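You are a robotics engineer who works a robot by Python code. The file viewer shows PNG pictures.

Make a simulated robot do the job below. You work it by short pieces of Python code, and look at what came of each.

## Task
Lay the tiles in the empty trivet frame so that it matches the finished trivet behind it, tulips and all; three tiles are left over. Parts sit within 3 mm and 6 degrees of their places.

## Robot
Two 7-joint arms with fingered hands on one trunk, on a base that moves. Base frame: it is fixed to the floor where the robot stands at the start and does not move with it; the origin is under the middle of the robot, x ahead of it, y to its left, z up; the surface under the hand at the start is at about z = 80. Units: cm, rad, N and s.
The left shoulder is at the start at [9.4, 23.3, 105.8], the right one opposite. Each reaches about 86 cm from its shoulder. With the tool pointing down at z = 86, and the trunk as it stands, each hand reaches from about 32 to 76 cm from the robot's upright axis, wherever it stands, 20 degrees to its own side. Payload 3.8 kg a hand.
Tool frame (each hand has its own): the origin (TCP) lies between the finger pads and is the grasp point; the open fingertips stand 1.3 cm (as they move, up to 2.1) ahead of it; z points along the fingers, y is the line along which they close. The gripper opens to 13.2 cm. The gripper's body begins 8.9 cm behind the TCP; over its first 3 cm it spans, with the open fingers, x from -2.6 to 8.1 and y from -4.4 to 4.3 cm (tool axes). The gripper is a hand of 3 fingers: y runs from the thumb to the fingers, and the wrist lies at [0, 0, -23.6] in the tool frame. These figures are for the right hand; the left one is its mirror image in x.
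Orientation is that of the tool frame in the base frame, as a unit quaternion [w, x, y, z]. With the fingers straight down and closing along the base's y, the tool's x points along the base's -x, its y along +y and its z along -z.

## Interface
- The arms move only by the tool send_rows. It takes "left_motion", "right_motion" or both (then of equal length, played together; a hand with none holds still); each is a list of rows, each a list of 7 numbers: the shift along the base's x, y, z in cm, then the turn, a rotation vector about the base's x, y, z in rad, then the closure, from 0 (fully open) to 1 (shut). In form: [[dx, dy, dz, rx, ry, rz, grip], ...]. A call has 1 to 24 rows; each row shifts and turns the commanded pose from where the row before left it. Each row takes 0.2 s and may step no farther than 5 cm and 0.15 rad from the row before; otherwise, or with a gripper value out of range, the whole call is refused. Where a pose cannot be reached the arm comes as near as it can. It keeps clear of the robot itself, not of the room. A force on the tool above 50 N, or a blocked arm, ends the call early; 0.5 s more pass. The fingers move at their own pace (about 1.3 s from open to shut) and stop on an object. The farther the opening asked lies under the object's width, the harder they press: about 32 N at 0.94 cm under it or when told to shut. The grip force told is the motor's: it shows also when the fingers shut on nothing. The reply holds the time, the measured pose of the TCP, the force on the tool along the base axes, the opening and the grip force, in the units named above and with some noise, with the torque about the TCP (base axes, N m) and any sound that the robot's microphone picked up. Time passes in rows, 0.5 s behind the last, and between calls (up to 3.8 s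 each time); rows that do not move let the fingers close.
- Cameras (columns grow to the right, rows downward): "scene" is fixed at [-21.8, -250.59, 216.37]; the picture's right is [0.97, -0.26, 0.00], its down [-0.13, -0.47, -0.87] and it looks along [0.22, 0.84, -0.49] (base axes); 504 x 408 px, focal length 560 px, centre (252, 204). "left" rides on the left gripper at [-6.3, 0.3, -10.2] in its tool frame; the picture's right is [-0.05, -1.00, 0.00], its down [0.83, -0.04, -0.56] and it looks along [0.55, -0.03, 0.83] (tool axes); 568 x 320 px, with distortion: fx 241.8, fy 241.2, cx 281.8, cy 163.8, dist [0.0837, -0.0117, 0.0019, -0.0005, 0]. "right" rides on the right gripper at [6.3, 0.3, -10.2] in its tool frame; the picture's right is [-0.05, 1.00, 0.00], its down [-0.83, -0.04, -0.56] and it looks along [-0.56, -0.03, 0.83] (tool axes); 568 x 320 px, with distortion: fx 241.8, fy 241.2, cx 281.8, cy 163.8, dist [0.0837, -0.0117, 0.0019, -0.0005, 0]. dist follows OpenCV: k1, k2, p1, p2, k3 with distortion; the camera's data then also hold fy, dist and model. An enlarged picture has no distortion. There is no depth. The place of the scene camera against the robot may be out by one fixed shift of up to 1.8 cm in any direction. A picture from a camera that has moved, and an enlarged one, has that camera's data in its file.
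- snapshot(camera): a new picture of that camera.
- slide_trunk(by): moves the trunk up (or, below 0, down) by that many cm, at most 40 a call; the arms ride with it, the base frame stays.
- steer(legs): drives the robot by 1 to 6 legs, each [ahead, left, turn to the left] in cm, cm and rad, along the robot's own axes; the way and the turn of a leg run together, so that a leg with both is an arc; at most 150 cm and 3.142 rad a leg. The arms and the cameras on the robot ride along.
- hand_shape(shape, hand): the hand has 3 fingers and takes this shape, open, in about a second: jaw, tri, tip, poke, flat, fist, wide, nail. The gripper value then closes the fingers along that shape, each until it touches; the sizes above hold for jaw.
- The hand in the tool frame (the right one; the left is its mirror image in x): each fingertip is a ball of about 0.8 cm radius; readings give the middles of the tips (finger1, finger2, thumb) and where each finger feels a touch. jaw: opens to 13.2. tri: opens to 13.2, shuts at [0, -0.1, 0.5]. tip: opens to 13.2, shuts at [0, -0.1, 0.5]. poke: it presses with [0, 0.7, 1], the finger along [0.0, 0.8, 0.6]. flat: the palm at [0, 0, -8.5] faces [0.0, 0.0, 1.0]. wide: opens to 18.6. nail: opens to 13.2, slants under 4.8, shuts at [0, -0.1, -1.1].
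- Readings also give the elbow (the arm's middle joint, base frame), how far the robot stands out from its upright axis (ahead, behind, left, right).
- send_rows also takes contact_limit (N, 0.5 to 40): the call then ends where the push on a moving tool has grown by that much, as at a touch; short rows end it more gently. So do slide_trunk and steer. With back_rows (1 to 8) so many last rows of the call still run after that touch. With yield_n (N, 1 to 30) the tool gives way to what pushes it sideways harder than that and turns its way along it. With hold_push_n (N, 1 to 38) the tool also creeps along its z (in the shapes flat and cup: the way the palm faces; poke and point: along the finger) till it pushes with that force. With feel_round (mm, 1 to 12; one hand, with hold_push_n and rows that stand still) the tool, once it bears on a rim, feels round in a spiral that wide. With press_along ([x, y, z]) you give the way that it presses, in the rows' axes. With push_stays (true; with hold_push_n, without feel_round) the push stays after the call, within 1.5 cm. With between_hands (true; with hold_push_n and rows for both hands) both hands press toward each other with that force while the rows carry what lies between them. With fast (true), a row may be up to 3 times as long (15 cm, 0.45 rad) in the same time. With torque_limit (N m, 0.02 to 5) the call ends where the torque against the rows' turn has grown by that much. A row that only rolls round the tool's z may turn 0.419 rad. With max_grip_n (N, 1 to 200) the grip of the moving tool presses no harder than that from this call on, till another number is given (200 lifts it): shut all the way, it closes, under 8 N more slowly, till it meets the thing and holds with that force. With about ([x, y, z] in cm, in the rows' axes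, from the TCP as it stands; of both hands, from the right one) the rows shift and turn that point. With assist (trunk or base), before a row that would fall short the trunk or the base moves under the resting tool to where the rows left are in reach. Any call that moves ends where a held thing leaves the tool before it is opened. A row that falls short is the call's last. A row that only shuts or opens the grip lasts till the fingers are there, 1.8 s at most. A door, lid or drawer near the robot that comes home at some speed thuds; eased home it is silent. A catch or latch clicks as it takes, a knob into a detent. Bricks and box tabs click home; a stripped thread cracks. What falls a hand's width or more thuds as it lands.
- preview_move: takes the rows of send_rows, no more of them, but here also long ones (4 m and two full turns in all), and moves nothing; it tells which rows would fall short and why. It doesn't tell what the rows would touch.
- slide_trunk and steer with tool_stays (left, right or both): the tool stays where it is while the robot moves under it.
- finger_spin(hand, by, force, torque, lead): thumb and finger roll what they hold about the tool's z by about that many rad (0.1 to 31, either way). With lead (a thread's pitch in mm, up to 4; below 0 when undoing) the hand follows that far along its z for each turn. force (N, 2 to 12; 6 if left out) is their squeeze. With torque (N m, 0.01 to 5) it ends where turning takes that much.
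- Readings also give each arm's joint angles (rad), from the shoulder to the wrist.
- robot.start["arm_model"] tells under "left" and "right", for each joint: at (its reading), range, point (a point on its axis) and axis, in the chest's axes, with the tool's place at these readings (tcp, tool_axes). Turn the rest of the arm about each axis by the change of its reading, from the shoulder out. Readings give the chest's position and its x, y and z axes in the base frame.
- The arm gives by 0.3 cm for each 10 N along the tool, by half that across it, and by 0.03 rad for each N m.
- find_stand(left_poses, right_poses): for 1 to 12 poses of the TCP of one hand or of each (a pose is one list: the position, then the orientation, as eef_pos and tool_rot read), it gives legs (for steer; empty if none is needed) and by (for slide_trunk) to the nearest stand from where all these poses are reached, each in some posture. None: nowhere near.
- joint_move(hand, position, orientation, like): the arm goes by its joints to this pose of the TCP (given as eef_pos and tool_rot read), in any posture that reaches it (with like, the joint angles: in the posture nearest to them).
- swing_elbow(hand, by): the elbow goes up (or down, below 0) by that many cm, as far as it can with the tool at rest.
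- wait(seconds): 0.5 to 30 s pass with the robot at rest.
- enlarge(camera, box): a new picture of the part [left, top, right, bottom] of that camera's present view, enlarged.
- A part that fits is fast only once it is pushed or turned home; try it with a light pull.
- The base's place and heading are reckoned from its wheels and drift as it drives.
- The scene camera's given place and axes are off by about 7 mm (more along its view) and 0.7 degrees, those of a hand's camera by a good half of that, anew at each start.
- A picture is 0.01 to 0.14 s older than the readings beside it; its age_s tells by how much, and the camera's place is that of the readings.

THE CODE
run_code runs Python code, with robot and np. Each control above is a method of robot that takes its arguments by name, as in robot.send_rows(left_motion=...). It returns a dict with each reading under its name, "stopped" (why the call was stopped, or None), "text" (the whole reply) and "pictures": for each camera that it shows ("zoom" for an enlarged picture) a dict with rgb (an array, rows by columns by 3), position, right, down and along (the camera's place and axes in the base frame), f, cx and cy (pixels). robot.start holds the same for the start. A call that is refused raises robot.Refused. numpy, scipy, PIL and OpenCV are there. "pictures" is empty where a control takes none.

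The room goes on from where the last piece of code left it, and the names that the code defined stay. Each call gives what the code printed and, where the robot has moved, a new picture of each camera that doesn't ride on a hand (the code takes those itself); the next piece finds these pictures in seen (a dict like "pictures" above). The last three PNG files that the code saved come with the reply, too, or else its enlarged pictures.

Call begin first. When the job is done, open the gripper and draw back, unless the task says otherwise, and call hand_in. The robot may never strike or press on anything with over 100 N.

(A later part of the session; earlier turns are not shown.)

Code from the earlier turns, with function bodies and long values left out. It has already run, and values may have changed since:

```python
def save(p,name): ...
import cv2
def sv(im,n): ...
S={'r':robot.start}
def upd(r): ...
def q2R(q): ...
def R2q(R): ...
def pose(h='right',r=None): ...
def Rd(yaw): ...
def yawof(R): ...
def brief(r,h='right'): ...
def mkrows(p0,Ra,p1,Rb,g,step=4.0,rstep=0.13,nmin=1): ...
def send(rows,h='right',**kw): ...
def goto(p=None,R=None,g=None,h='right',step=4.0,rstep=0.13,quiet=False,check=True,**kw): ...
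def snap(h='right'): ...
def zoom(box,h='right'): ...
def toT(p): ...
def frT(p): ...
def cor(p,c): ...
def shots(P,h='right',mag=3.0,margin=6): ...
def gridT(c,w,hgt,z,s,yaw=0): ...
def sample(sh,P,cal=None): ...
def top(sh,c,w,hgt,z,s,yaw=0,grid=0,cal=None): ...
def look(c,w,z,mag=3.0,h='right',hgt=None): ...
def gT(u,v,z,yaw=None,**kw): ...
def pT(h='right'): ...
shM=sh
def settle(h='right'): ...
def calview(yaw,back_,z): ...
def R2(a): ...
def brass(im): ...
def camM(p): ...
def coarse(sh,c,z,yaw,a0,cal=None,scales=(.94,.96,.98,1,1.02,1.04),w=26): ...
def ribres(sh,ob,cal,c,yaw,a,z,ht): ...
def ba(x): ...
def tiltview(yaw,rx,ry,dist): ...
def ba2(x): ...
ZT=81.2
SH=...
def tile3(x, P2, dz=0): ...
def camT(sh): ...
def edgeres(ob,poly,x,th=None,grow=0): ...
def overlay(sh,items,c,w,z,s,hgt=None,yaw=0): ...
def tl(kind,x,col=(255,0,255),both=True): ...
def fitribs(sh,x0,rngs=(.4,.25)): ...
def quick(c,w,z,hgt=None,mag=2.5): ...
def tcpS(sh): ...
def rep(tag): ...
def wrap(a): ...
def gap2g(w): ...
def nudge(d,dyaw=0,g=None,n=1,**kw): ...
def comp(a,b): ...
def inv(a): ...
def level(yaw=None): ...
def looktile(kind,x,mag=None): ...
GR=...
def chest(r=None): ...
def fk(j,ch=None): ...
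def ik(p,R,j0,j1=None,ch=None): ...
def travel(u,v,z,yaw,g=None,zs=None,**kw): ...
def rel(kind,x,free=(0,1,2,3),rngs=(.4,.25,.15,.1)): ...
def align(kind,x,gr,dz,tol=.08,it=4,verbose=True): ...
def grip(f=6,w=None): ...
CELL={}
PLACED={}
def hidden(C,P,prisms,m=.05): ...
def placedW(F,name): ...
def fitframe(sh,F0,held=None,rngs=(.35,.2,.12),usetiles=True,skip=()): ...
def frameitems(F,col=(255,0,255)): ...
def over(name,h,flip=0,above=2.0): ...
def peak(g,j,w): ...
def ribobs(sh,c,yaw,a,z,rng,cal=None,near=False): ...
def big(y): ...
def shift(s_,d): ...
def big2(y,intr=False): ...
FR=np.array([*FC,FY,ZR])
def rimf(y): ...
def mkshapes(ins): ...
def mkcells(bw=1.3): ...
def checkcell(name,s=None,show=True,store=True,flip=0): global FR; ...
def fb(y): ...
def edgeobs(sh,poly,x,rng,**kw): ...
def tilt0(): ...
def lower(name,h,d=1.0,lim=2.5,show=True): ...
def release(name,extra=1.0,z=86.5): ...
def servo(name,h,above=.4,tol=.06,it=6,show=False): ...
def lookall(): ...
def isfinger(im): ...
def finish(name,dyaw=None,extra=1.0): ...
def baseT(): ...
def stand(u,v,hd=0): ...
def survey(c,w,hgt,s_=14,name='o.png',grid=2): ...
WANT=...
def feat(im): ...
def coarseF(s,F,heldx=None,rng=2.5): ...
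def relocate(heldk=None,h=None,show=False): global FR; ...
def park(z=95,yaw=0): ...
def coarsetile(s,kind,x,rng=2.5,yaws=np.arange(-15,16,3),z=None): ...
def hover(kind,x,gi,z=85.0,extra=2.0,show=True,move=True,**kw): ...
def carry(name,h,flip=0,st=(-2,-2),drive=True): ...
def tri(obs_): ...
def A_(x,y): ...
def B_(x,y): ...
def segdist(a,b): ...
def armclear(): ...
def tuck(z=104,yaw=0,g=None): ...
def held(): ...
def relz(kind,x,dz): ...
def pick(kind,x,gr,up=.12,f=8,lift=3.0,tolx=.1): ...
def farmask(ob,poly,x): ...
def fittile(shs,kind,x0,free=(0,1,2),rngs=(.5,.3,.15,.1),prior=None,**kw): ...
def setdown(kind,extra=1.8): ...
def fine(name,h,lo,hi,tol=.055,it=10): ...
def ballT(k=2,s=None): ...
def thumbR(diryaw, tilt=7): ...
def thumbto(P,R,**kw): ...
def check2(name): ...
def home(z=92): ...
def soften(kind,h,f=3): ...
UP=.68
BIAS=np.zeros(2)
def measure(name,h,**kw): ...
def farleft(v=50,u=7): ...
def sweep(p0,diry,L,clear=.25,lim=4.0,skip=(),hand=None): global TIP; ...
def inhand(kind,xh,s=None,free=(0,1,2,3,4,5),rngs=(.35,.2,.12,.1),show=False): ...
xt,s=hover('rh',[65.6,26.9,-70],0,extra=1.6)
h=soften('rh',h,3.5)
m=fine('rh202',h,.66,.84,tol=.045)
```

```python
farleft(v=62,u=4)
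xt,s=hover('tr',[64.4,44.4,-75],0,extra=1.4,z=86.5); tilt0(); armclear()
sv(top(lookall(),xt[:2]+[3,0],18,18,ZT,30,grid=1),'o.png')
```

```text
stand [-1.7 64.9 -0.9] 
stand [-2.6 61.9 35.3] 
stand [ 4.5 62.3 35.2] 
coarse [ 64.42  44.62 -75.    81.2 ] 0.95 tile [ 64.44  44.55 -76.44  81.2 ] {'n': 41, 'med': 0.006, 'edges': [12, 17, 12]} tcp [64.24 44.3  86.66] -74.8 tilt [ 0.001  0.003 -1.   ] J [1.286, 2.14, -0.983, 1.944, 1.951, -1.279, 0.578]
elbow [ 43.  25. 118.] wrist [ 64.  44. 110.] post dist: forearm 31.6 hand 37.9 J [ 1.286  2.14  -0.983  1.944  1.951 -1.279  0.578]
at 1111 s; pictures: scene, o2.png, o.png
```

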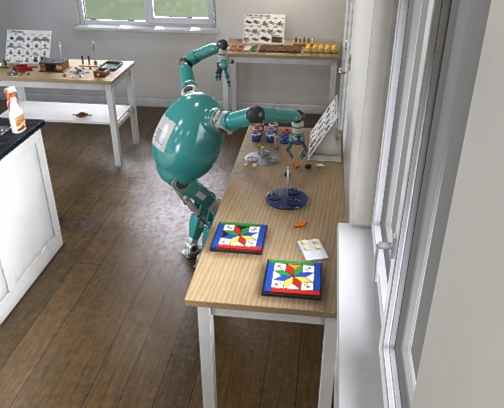

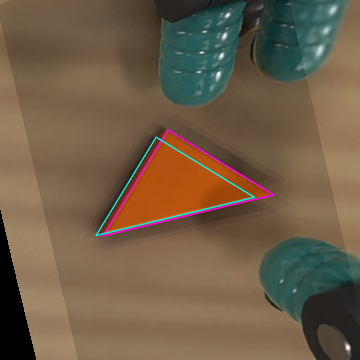

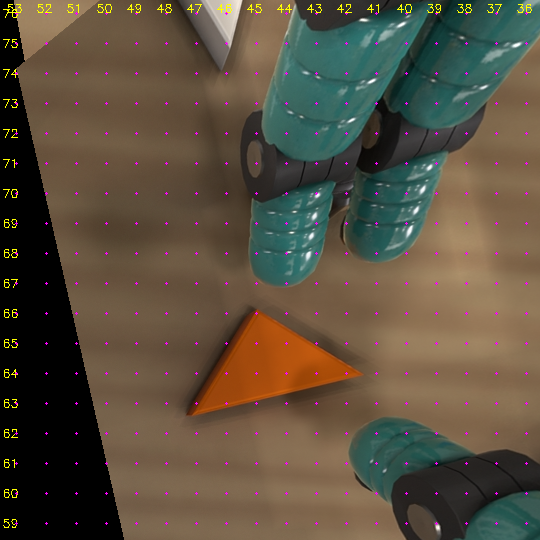

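```python
nudge([0,0,-2],n=2); h=pick('tr',xt,0,f=6,up=.1)
```

```text
touch True [64.49 44.42 81.38] [0.1, -1.3, 0.6] None
za 0.20 zb 0.31 wanted [0.   0.15 0.  ] h0 [-0.02  0.21  0.18 -0.32  0.    0.  ] {'n': 41, 'med': 0.003, 'edges': [12, 15, 12]}
grip 1.8 6.0 [[1.21, 1.73, 0.43], [-1.15, 1.68, 0.52], [0.0, -1.65, 0.35]] [[0.69, 1.17, 0.44], [-0.66, 1.21, 0.42], [0.01, -1.01, 0.36]] [0.1, 1.1, -0.1]
lifted gap 1.8 [[0.72, 1.2, 0.53], [-0.72, 1.2, 0.48], [-0.03, -0.92, 0.37]]
h [-0.02  0.18  0.19 -0.32  0.    0.  ] {'n': 49, 'med': 0.016, 'edges': [19, 13, 12]} h6 [-0.01  0.18  0.08 -0.36 -1.34 -0.91] 0.007
at 1119 s; pictures: scene, o.png
```

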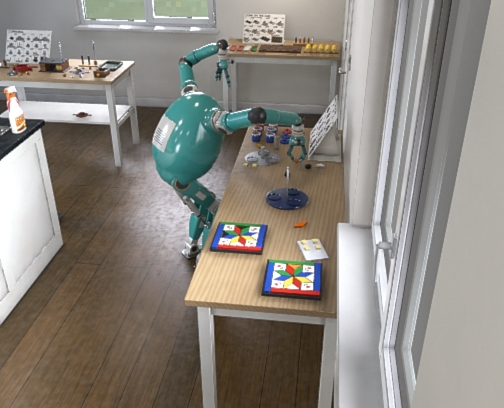

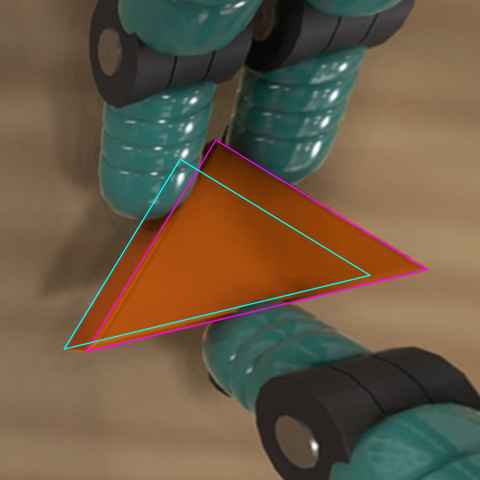

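```python
h[3]=-.33; BIAS[:]=[.02,.02]
home(z=96); held()
carry('tr90',h,st=(-3,-3)); h=soften('tr',h); m=fine('tr90',h,.7,.86,tol=.05); print(m['ok'],m['e'],S['r']['right_ft_force'])
if m['ok']: finish('tr90',extra=.9)
```

```text
stand [-2.  62.  34.9] 
stand [-2.2 62.1  0.6] 
stand [-3.5 -2.4 -0.5] 
relocate [ 40.56 -33.74  -2.35  81.84] 0.37 -> [ 40.54 -33.63  -2.67  81.85] [(0, 0), (18, 0.007), (127, 0.027)]
soft 3.2 1.66 h [-0.04  0.16  0.12 -0.33  0.    0.  ] {'n': 43, 'med': 0.013, 'edges': [17, 13, 9]} h6 [-0.03  0.15  0.15 -0.37 -0.01 -1.3 ]
 err [-0.08 -0.17] dyaw 0.06 above 1.94 | h [-0.03  0.16  0.01 -0.33] z6,tilt [-0.36  0.05 -1.32] [18, 14, 9] 0.008 | F [ 40.48 -33.68  -2.78  81.88] [(0, 0), (16, 0.006), (118, 0.025)]
 err [0.05 0.07] dyaw 0.00 above 0.92 | h [-0.01  0.17  0.05 -0.33] z6,tilt [-0.3   0.08 -1.3 ] [12, 11, 9] 0.017 | F [ 40.56 -33.71  -2.68  81.86] [(0, 0), (17, 0.006), (109, 0.025)]
 err [0.02 0.11] dyaw -0.73 above 0.81 | h [-0.06  0.19  0.76 -0.33] z6,tilt [-0.37  1.98 -0.9 ] [10, 12, 9] 0.009 | F [ 40.6  -33.78  -2.77  81.81] [(0, 0), (17, 0.01), (114, 0.027)]
 err [-0.04 -0.03] dyaw 0.47 above 0.79 | h [-0.02  0.17  0.11 -0.33] z6,tilt [-0.31  0.28 -1.2 ] [11, 12, 9] 0.01 | F [ 40.53 -33.69  -2.71  81.9 ] [(0, 0), (16, 0.011), (107, 0.023)]
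 err [-0.05  0.06] dyaw 0.54 above 0.77 | h [-0.01  0.17  0.03 -0.33] z6,tilt [-0.31 -0.04 -1.34] [10, 11, 9] 0.021 | F [ 40.48 -33.74  -2.73  81.95] [(0, 0), (16, 0.008), (101, 0.022)]
 err [0.04 0.12] dyaw -0.52 above 0.77 | h [-0.06  0.19  0.76 -0.33] z6,tilt [-0.37  1.97 -0.86] [10, 12, 9] 0.009 | F [ 40.51 -33.67  -2.65  81.99] [(0, 0), (17, 0.006), (107, 0.023)]
 err [ 0.02 -0.08] dyaw 0.47 above 0.74 | h [-0.02  0.17  0.1  -0.33] z6,tilt [-0.33  0.22 -1.38] [11, 12, 9] 0.009 | F [ 40.61 -33.55  -2.78  81.91] [(0, 0), (16, 0.007), (108, 0.024)]
 err [ 0.02 -0.08] dyaw 0.47 above 0.75 | h [-0.02  0.17  0.11 -0.33] z6,tilt [-0.32  0.35 -1.3 ] [11, 12, 9] 0.009 | F [ 40.62 -33.56  -2.79  81.92] [(0, 0), (16, 0.007), (108, 0.025)]
 err [0.01 0.  ] dyaw 0.45 above 0.72 | h [-0.02  0.17  0.15 -0.33] z6,tilt [-0.27  0.73 -0.89] [11, 13, 9] 0.009 | F [ 40.49 -33.67  -2.77  81.88] [(0, 0), (16, 0.01), (107, 0.024)]
True [-0.01528878 -0.01444764] [-2.2, 0.5, 2.0]
released gap 3.18 [-0.1, -0.7, 0.4] []
tr90 offset [ 0.   -0.02  0.68] {'n': 29, 'med': 0.013, 'edges': [0, 17, 12]} | free: up 0.71 tilt [-0.8 -1.8] | F [ 40.52 -33.58  -2.73  81.9 ] [(1, 0.091), (22, 0.005), (119, 0.021)]
tr90 offset [-0.02 -0.04  0.04] {'n': 41, 'med': 0.006, 'edges': [12, 15, 12]} | free: up 0.93 tilt [ 0.1 -0.8] | F [ 40.43 -33.84  -2.74  81.83] [(0, 0), (35, 0.006), (212, 0.026)]
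at 1149 s; pictures: scene, o.png
```

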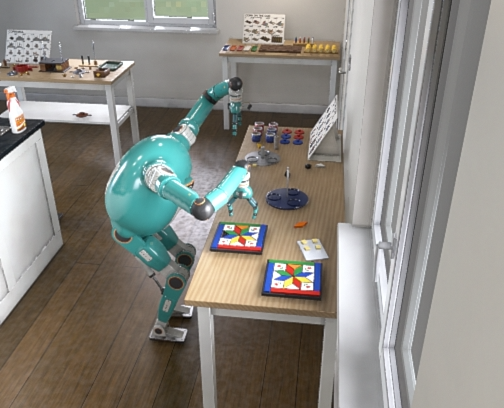

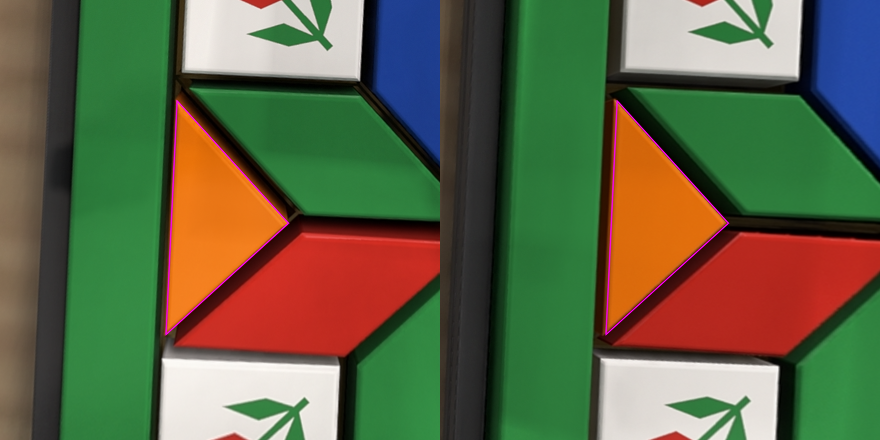

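```python
farleft(v=55,u=5)
gT(72,40,92,45,g=gap2g(11)); settle(); armclear()
s=survey([78,48],22,22,28,grid=1); save(s['raw'],'o2.png'); print(camT(s))
```

```text
stand [-2.4 52.9 -0.5] 
stand [-1.5 54.4 34.2] 
stand [ 4.5 55.6 35.1] 
t=1164 right pos [81.74 11.23 91.76] yaw 23.3 z [ 0.002 -0.002 -1.   ] F [-0.4, -0.5, -0.8] gap 10.88 gf 0.1  
elbow [ 49.  21. 113.] wrist [ 72.  40. 115.] post dist: forearm 23.6 hand 35.1 J [ 1.592  1.862 -1.009  1.593  1.831 -1.618 -1.548]
[ 67.43935612  35.82445506 101.56751989]
at 1165 s; pictures: scene, o.png, o2.png
```

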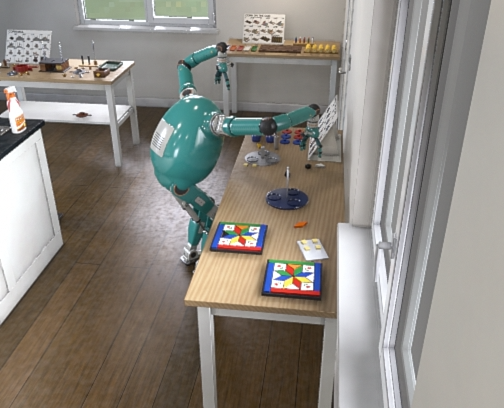

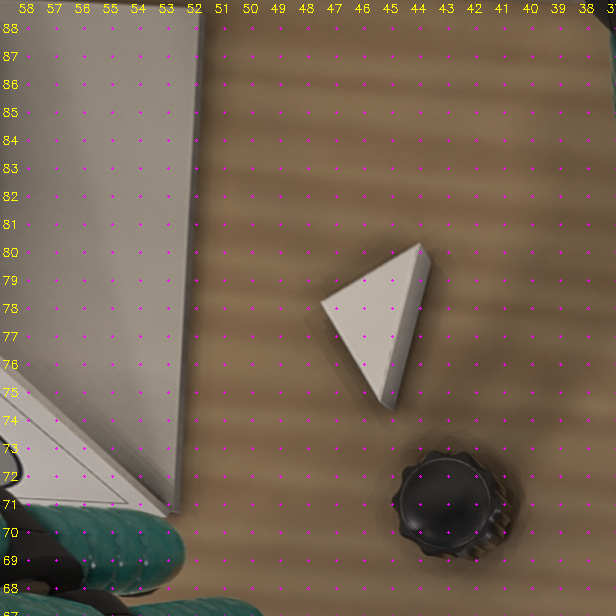

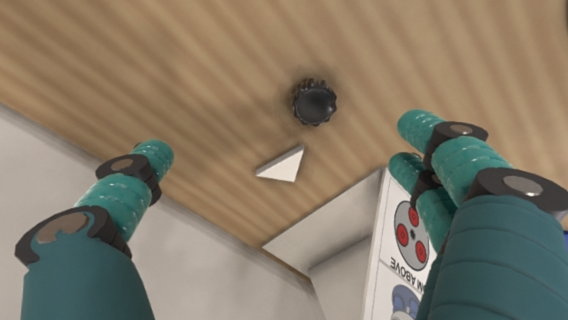

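```python
xw,info,_=fittile(s,'tr',[77.8,45.85,-12,ZT],rngs=(.4,.25,.15,.1)); print(xw,info)
hp=comp(xw,GR['tr'][0])
gT(76,37,88,hp[2],g=gap2g(3.3)); gT(hp[0],40,84.3,hp[2]); settle()
r=gT(hp[0],hp[1]-.1,84.3,hp[2],step=.5,contact_limit=3); settle()
xt,s=hover('tr',xw,0,move=False); tilt0(); armclear()
h=pick('tr',xt,0,f=6,up=.1,lift=2.5)
```

```text
[ 77.78396809  45.90136745 -14.07738849  81.2       ] {'n': 41, 'med': 0.008, 'edges': [12, 1, 12]}
t=1167 right pos [84.24  6.6  88.13] yaw -35.2 z [-0.01   0.003 -1.   ] F [-0.2, -0.1, 0.1] gap 3.27 gf 0.2  
t=1168 right pos [86.8   9.   84.41] yaw -35.2 z [ 0.005 -0.004 -1.   ] F [0.8, 0.6, -0.1] gap 3.34 gf 0.0  
t=1171 right pos [89.11 14.12 84.15] yaw -35.7 z [-0.003 -0.001 -1.   ] F [0.9, 0.2, -0.3] gap 3.34 gf 0.1  
coarse [ 77.71  46.12 -14.08  81.2 ] 0.87 tile [ 77.72  46.1  -14.14  81.2 ] {'n': 41, 'med': 0.002, 'edges': [12, 17, 12]} tcp [77.73 45.73 84.07] -14.4 tilt [-0.002  0.001 -1.   ] J [1.616, 1.574, -1.103, 1.326, 1.7, -1.541, -0.546]
elbow [ 55.  27. 108.] wrist [ 78.  46. 108.] post dist: forearm 23.7 hand 42.4 J [ 1.616  1.574 -1.103  1.326  1.7   -1.541 -0.546]
touch True [77.86 45.83 81.55] [0.0, -1.1, 0.3] None
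za 0.18 zb 0.29 wanted [0.   0.15 0.  ] h0 [-0.02  0.17 -0.21 -0.31  0.    0.  ] {'n': 41, 'med': 0.002, 'edges': [12, 17, 12]}
grip 1.8 6.1 [[1.24, 1.7, 0.52], [-1.14, 1.73, 0.51], [0.0, -1.63, 0.43]] [[0.7, 1.17, 0.42], [-0.72, 1.25, 0.5], [0.05, -1.0, 0.38]] [0.7, -0.4, 0.0]
lifted gap 1.8 [[0.72, 1.12, 0.51], [-0.7, 1.29, 0.49], [-0.02, -0.98, 0.41]]
h [-0.01  0.22 -0.07 -0.31  0.    0.  ] {'n': 32, 'med': 0.005, 'edges': [10, 12, 8]} h6 [ 0.02  0.22 -0.04 -0.36 -0.16 -0.38] 0.002
at 1179 s; pictures: scene, o2.png, o.png
```

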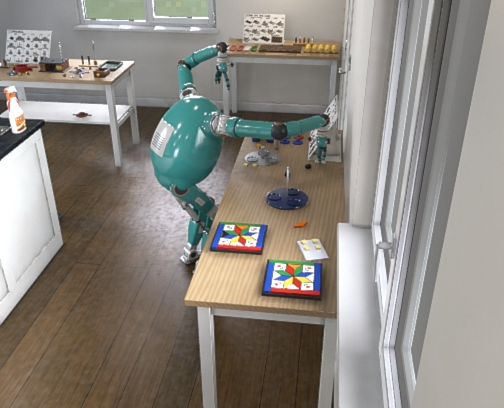

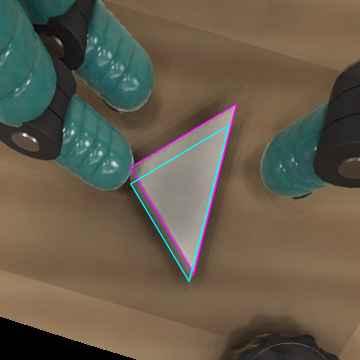

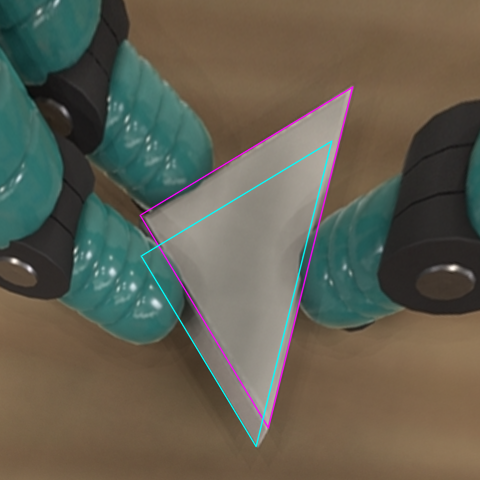

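```python
h[3]=-.33; BIAS[:]=[.02,.03]
nudge([0,-4,.5],n=3); gT(75.5,35,88,None); held()
home(z=96); held()
carry('tr180',h,st=(-5,-3)); h=soften('tr',h); m=fine('tr180',h,.72,.88,tol=.05); print(m['ok'],m['e'],S['r']['right_ft_force'])
if m['ok']: finish('tr180',extra=.9)
```

```text
t=1181 right pos [83.24  5.05 88.16] yaw -35.2 z [ 0.  0. -1.] F [0.1, 0.4, 0.3] gap 1.8 gf 6.4  
stand [-2.  55.4 35. ] 
stand [-2.  55.5 -0.5] 
stand [-5.1 -3.2 -0.6] 
relocate [ 39.76 -34.35  -2.67  81.85] 0.38 -> [ 39.67 -34.04  -3.02  81.89] [(0, 0), (17, 0.005), (122, 0.029)]
soft 2.8 1.75 h [ 0.03  0.25  0.21 -0.33  0.    0.  ] {'n': 27, 'med': 0.005, 'edges': [10, 13, 3]} h6 [-0.    0.25  0.32 -0.33 -0.9  -1.51]
 err [0.14 0.27] dyaw -0.36 above 2.10 | h [ 0.03  0.24  0.14 -0.33] z6,tilt [-0.31 -1.73 -1.27] [9, 13, 3] 0.003 | F [ 39.59 -34.01  -3.04  81.93] [(0, 0), (17, 0.004), (124, 0.022)]
 err [0.04 0.09] dyaw -0.21 above 1.11 | h [ 0.04  0.23 -0.03 -0.33] z6,tilt [-0.31 -1.06 -2.54] [8, 13, 6] 0.004 | F [ 39.49 -33.9   -3.05  81.96] [(0, 0), (17, 0.005), (117, 0.036)]
 err [ 0.06 -0.01] dyaw 0.10 above 0.75 | h [ 0.05  0.24 -0.31 -0.33] z6,tilt [-0.31 -2.14 -1.6 ] [9, 6, 7] 0.012 | F [ 39.59 -34.06  -3.08  81.91] [(0, 0), (16, 0.005), (115, 0.034)]
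 err [-0.03 -0.02] dyaw 0.02 above 0.73 | h [ 0.05  0.24 -0.22 -0.33] z6,tilt [-0.31 -2.19 -1.76] [8, 8, 7] 0.008 | F [ 39.63 -33.94  -3.12  81.96] [(0, 0), (16, 0.005), (118, 0.033)]
True [-0.00527962 -0.04481639] [1.0, 0.1, -0.4]
released gap 2.67 [-0.5, 0.3, 0.5] []
tr180 offset [-0.03 -0.03  0.19] {'n': 25, 'med': 0.001, 'edges': [0, 14, 11]} | free: up 0.68 tilt [-0.1  0.1] | F [ 39.55 -33.97  -3.12  81.96] [(0, 0), (22, 0.007), (132, 0.025)]
tr180 offset [-0.02 -0.04  0.3 ] {'n': 31, 'med': 0.006, 'edges': [0, 17, 12]} | free: up 0.89 tilt [ 1.6 -0.8] | F [ 39.53 -34.1   -3.1   81.85] [(0, 0), (23, 0.013), (207, 0.016)]
at 1209 s; pictures: scene, o.png
```

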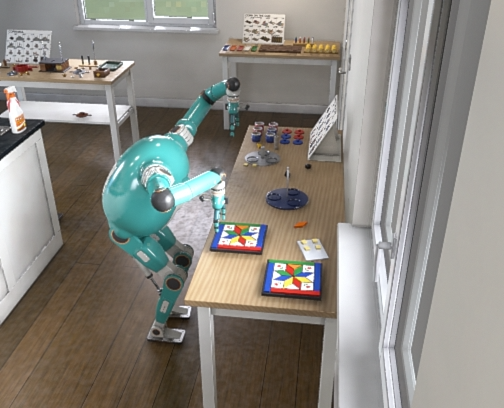

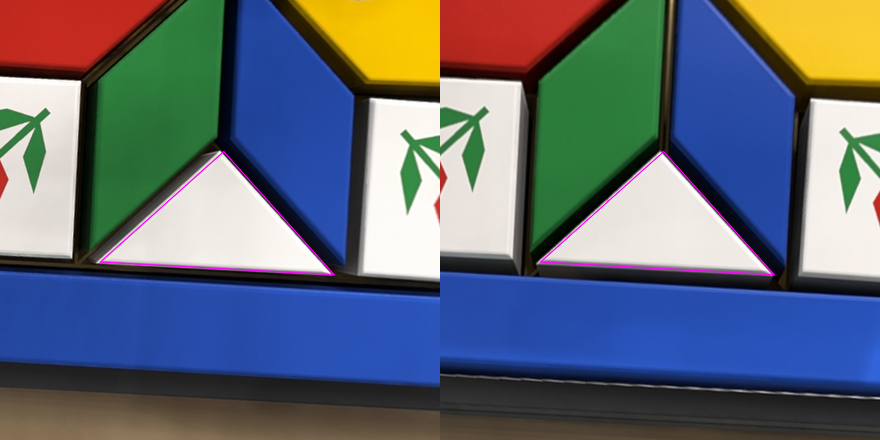

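```python
ims=[]; shs=[]
for yaw in (0,90,-90):
    d=R2(yaw)@[-9,0]; travel(FR[0]+d[0],FR[1]+d[1],95,yaw,g=0); settle()
    s=look(FR[:2],26,82.5,mag=3); F,fi=fitframe(s,FR); shs.append((s,F)); print(F.round(2),fi)
    its=[(tile3([*comp(F,cp),F[3]+UP],SH[k]),(255,0,255)) for n,(k,cp) in CELL.items()]
    ims.append(overlay(s,its,F[:2],25,F[3]+UP,22,yaw=F[2]))
for n,(k,cp) in CELL.items():
    out=[]
    for s,F in shs:
        tg=comp(F,cp); x,info,_=fittile(s,k,[*tg,F[3]+UP],rngs=(.3,.2,.12),bottom=False); out.append(np.r_[comp(inv(F),x)[:2]-cp[:2],wrap(x[2]-tg[2])])
    out=np.array(out); print(n,WANT[n],'offset',out.mean(0).round(2),'spread',np.ptp(out,axis=0).round(2))
s,F=shs[0]; a=top(s,F[:2],25,25,F[3]+UP,22,yaw=F[2]); b=top(shM,[67.3,-59.6],25,25,82.5,22,yaw=-1.5)
sv(np.hstack(ims[1:]),'o2.png'); sv(np.hstack([a,b]),'o.png')
```

```text
[ 39.47 -33.99  -3.12  81.78] [(0, 0), (54, 0.007), (266, 0.02)]
[ 39.47 -33.9   -3.1   81.76] [(0, 0), (55, 0.009), (275, 0.03)]
[ 39.58 -34.16  -3.02  81.71] [(0, 0), (55, 0.025), (268, 0.025)]
sq45 w offset [ 0.04 -0.09 -0.12] spread [0.07 0.03 0.29]
tr0 w offset [ 0.01 -0.02  0.84] spread [0.05 0.04 0.06]
bar0 b offset [ 0.02 -0.03 -0.06] spread [0.03 0.18 0.16]
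sq135 w offset [0.04 0.04 0.34] spread [0.01 0.05 0.25]
tr90 o offset [-0.01  0.04  0.05] spread [0.01 0.01 0.1 ]
bar90 g offset [ 0.05 -0.04  0.06] spread [0.09 0.08 0.3 ]
sq225 w offset [-0.01  0.   -0.88] spread [0.02 0.1  0.22]
tr180 w offset [-0.01  0.06  0.31] spread [0.02 0.03 0.09]
bar180 b offset [-0.03 -0.05 -0.25] spread [0.04 0.05 0.2 ]
sq315 w offset [0.01 0.04 0.08] spread [0.05 0.14 0.23]
tr270 w offset [ 0.02 -0.06  0.19] spread [0.16 0.05 0.28]
bar270 r offset [-0.04  0.    0.14] spread [0.15 0.07 0.24]
rh22 b offset [-0.08 -0.04 -0.3 ] spread [0.07 0.13 0.11]
rh67 g offset [ 0.03 -0.04 -0.02] spread [0.04 0.05 0.53]
rh112 r offset [-0.02  0.02 -0.67] spread [0.01 0.05 0.37]
rh157 g offset [ 0.   -0.02  0.14] spread [0.06 0.09 0.1 ]
rh202 b offset [0.   0.   0.03] spread [0.03 0.09 0.25]
rh247 y offset [ 0.03 -0.02  0.95] spread [0.04 0.03 0.67]
rh292 r offset [-0.06  0.09  0.39] spread [0.06 0.07 1.41]
rh337 y offset [ 0.04 -0.1  -0.28] spread [0.04 0.02 0.75]
at 1221 s; pictures: scene, o2.png, o.png
```

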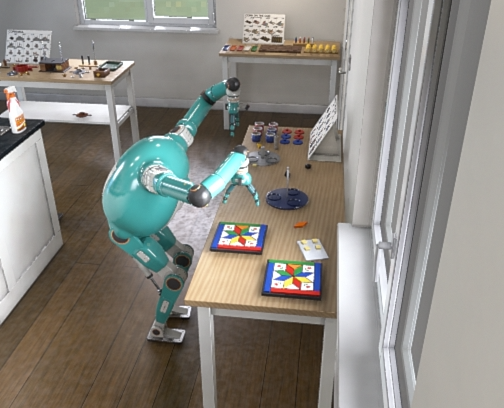

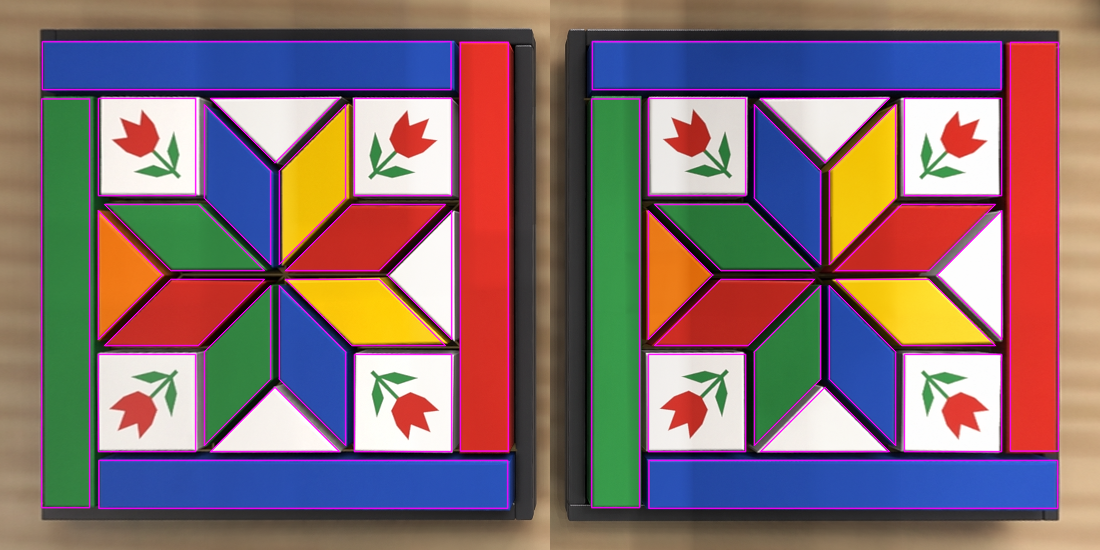

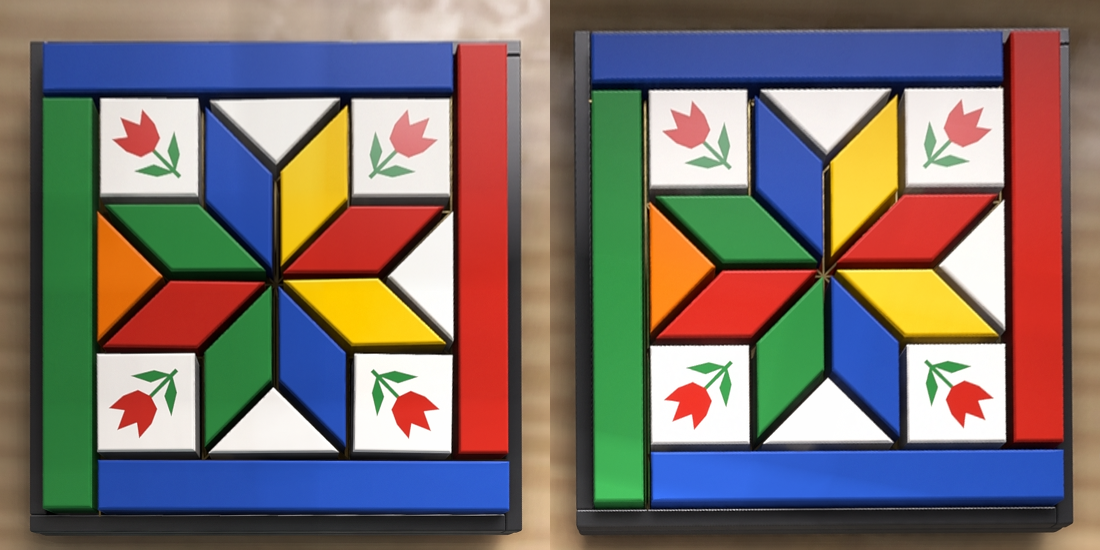

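```python
b=baseT(); travel(b[0]+38,b[1]-28,104,0,g=0,zs=104); stand(b[0]-18,b[1]); settle(); brief(S['r'])
p1=robot.snapshot(camera='scene')['pictures']['scene']; p0=robot.start['pictures']['scene']
crop=lambda p: cv2.resize(np.asarray(p['rgb']).astype(np.uint8)[105:315,180:350],None,fx=3.2,fy=3.2,interpolation=cv2.INTER_CUBIC)
sv(np.hstack([crop(p0),crop(p1)]),'o.png')
save(zoom([225,115,350,216],'scene'),'o2.png')
```

```text
stand [-22.2  -3.6  -0.1] 
t=1228 right pos [  3.71 -34.63 104.07] yaw -21.0 z [ 0.001 -0.004 -1.   ] F [-0.5, 0.0, 0.2] gap 13.18 gf 0.1
at 1228 s; pictures: scene, o.png, o2.png
```

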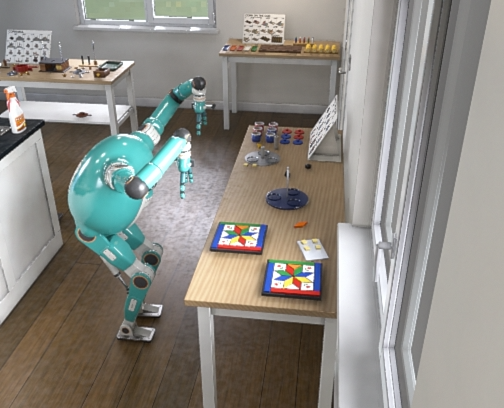

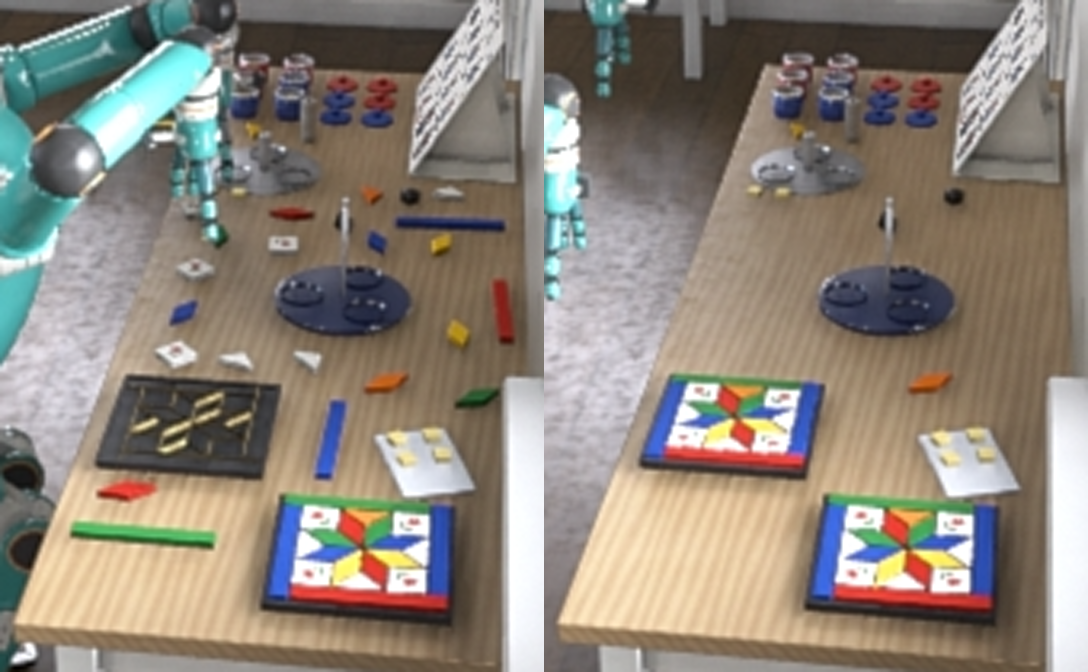

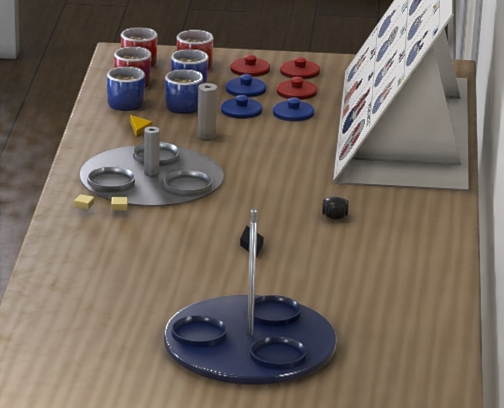

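Request:
hand_in()

```text
Handed in.
```

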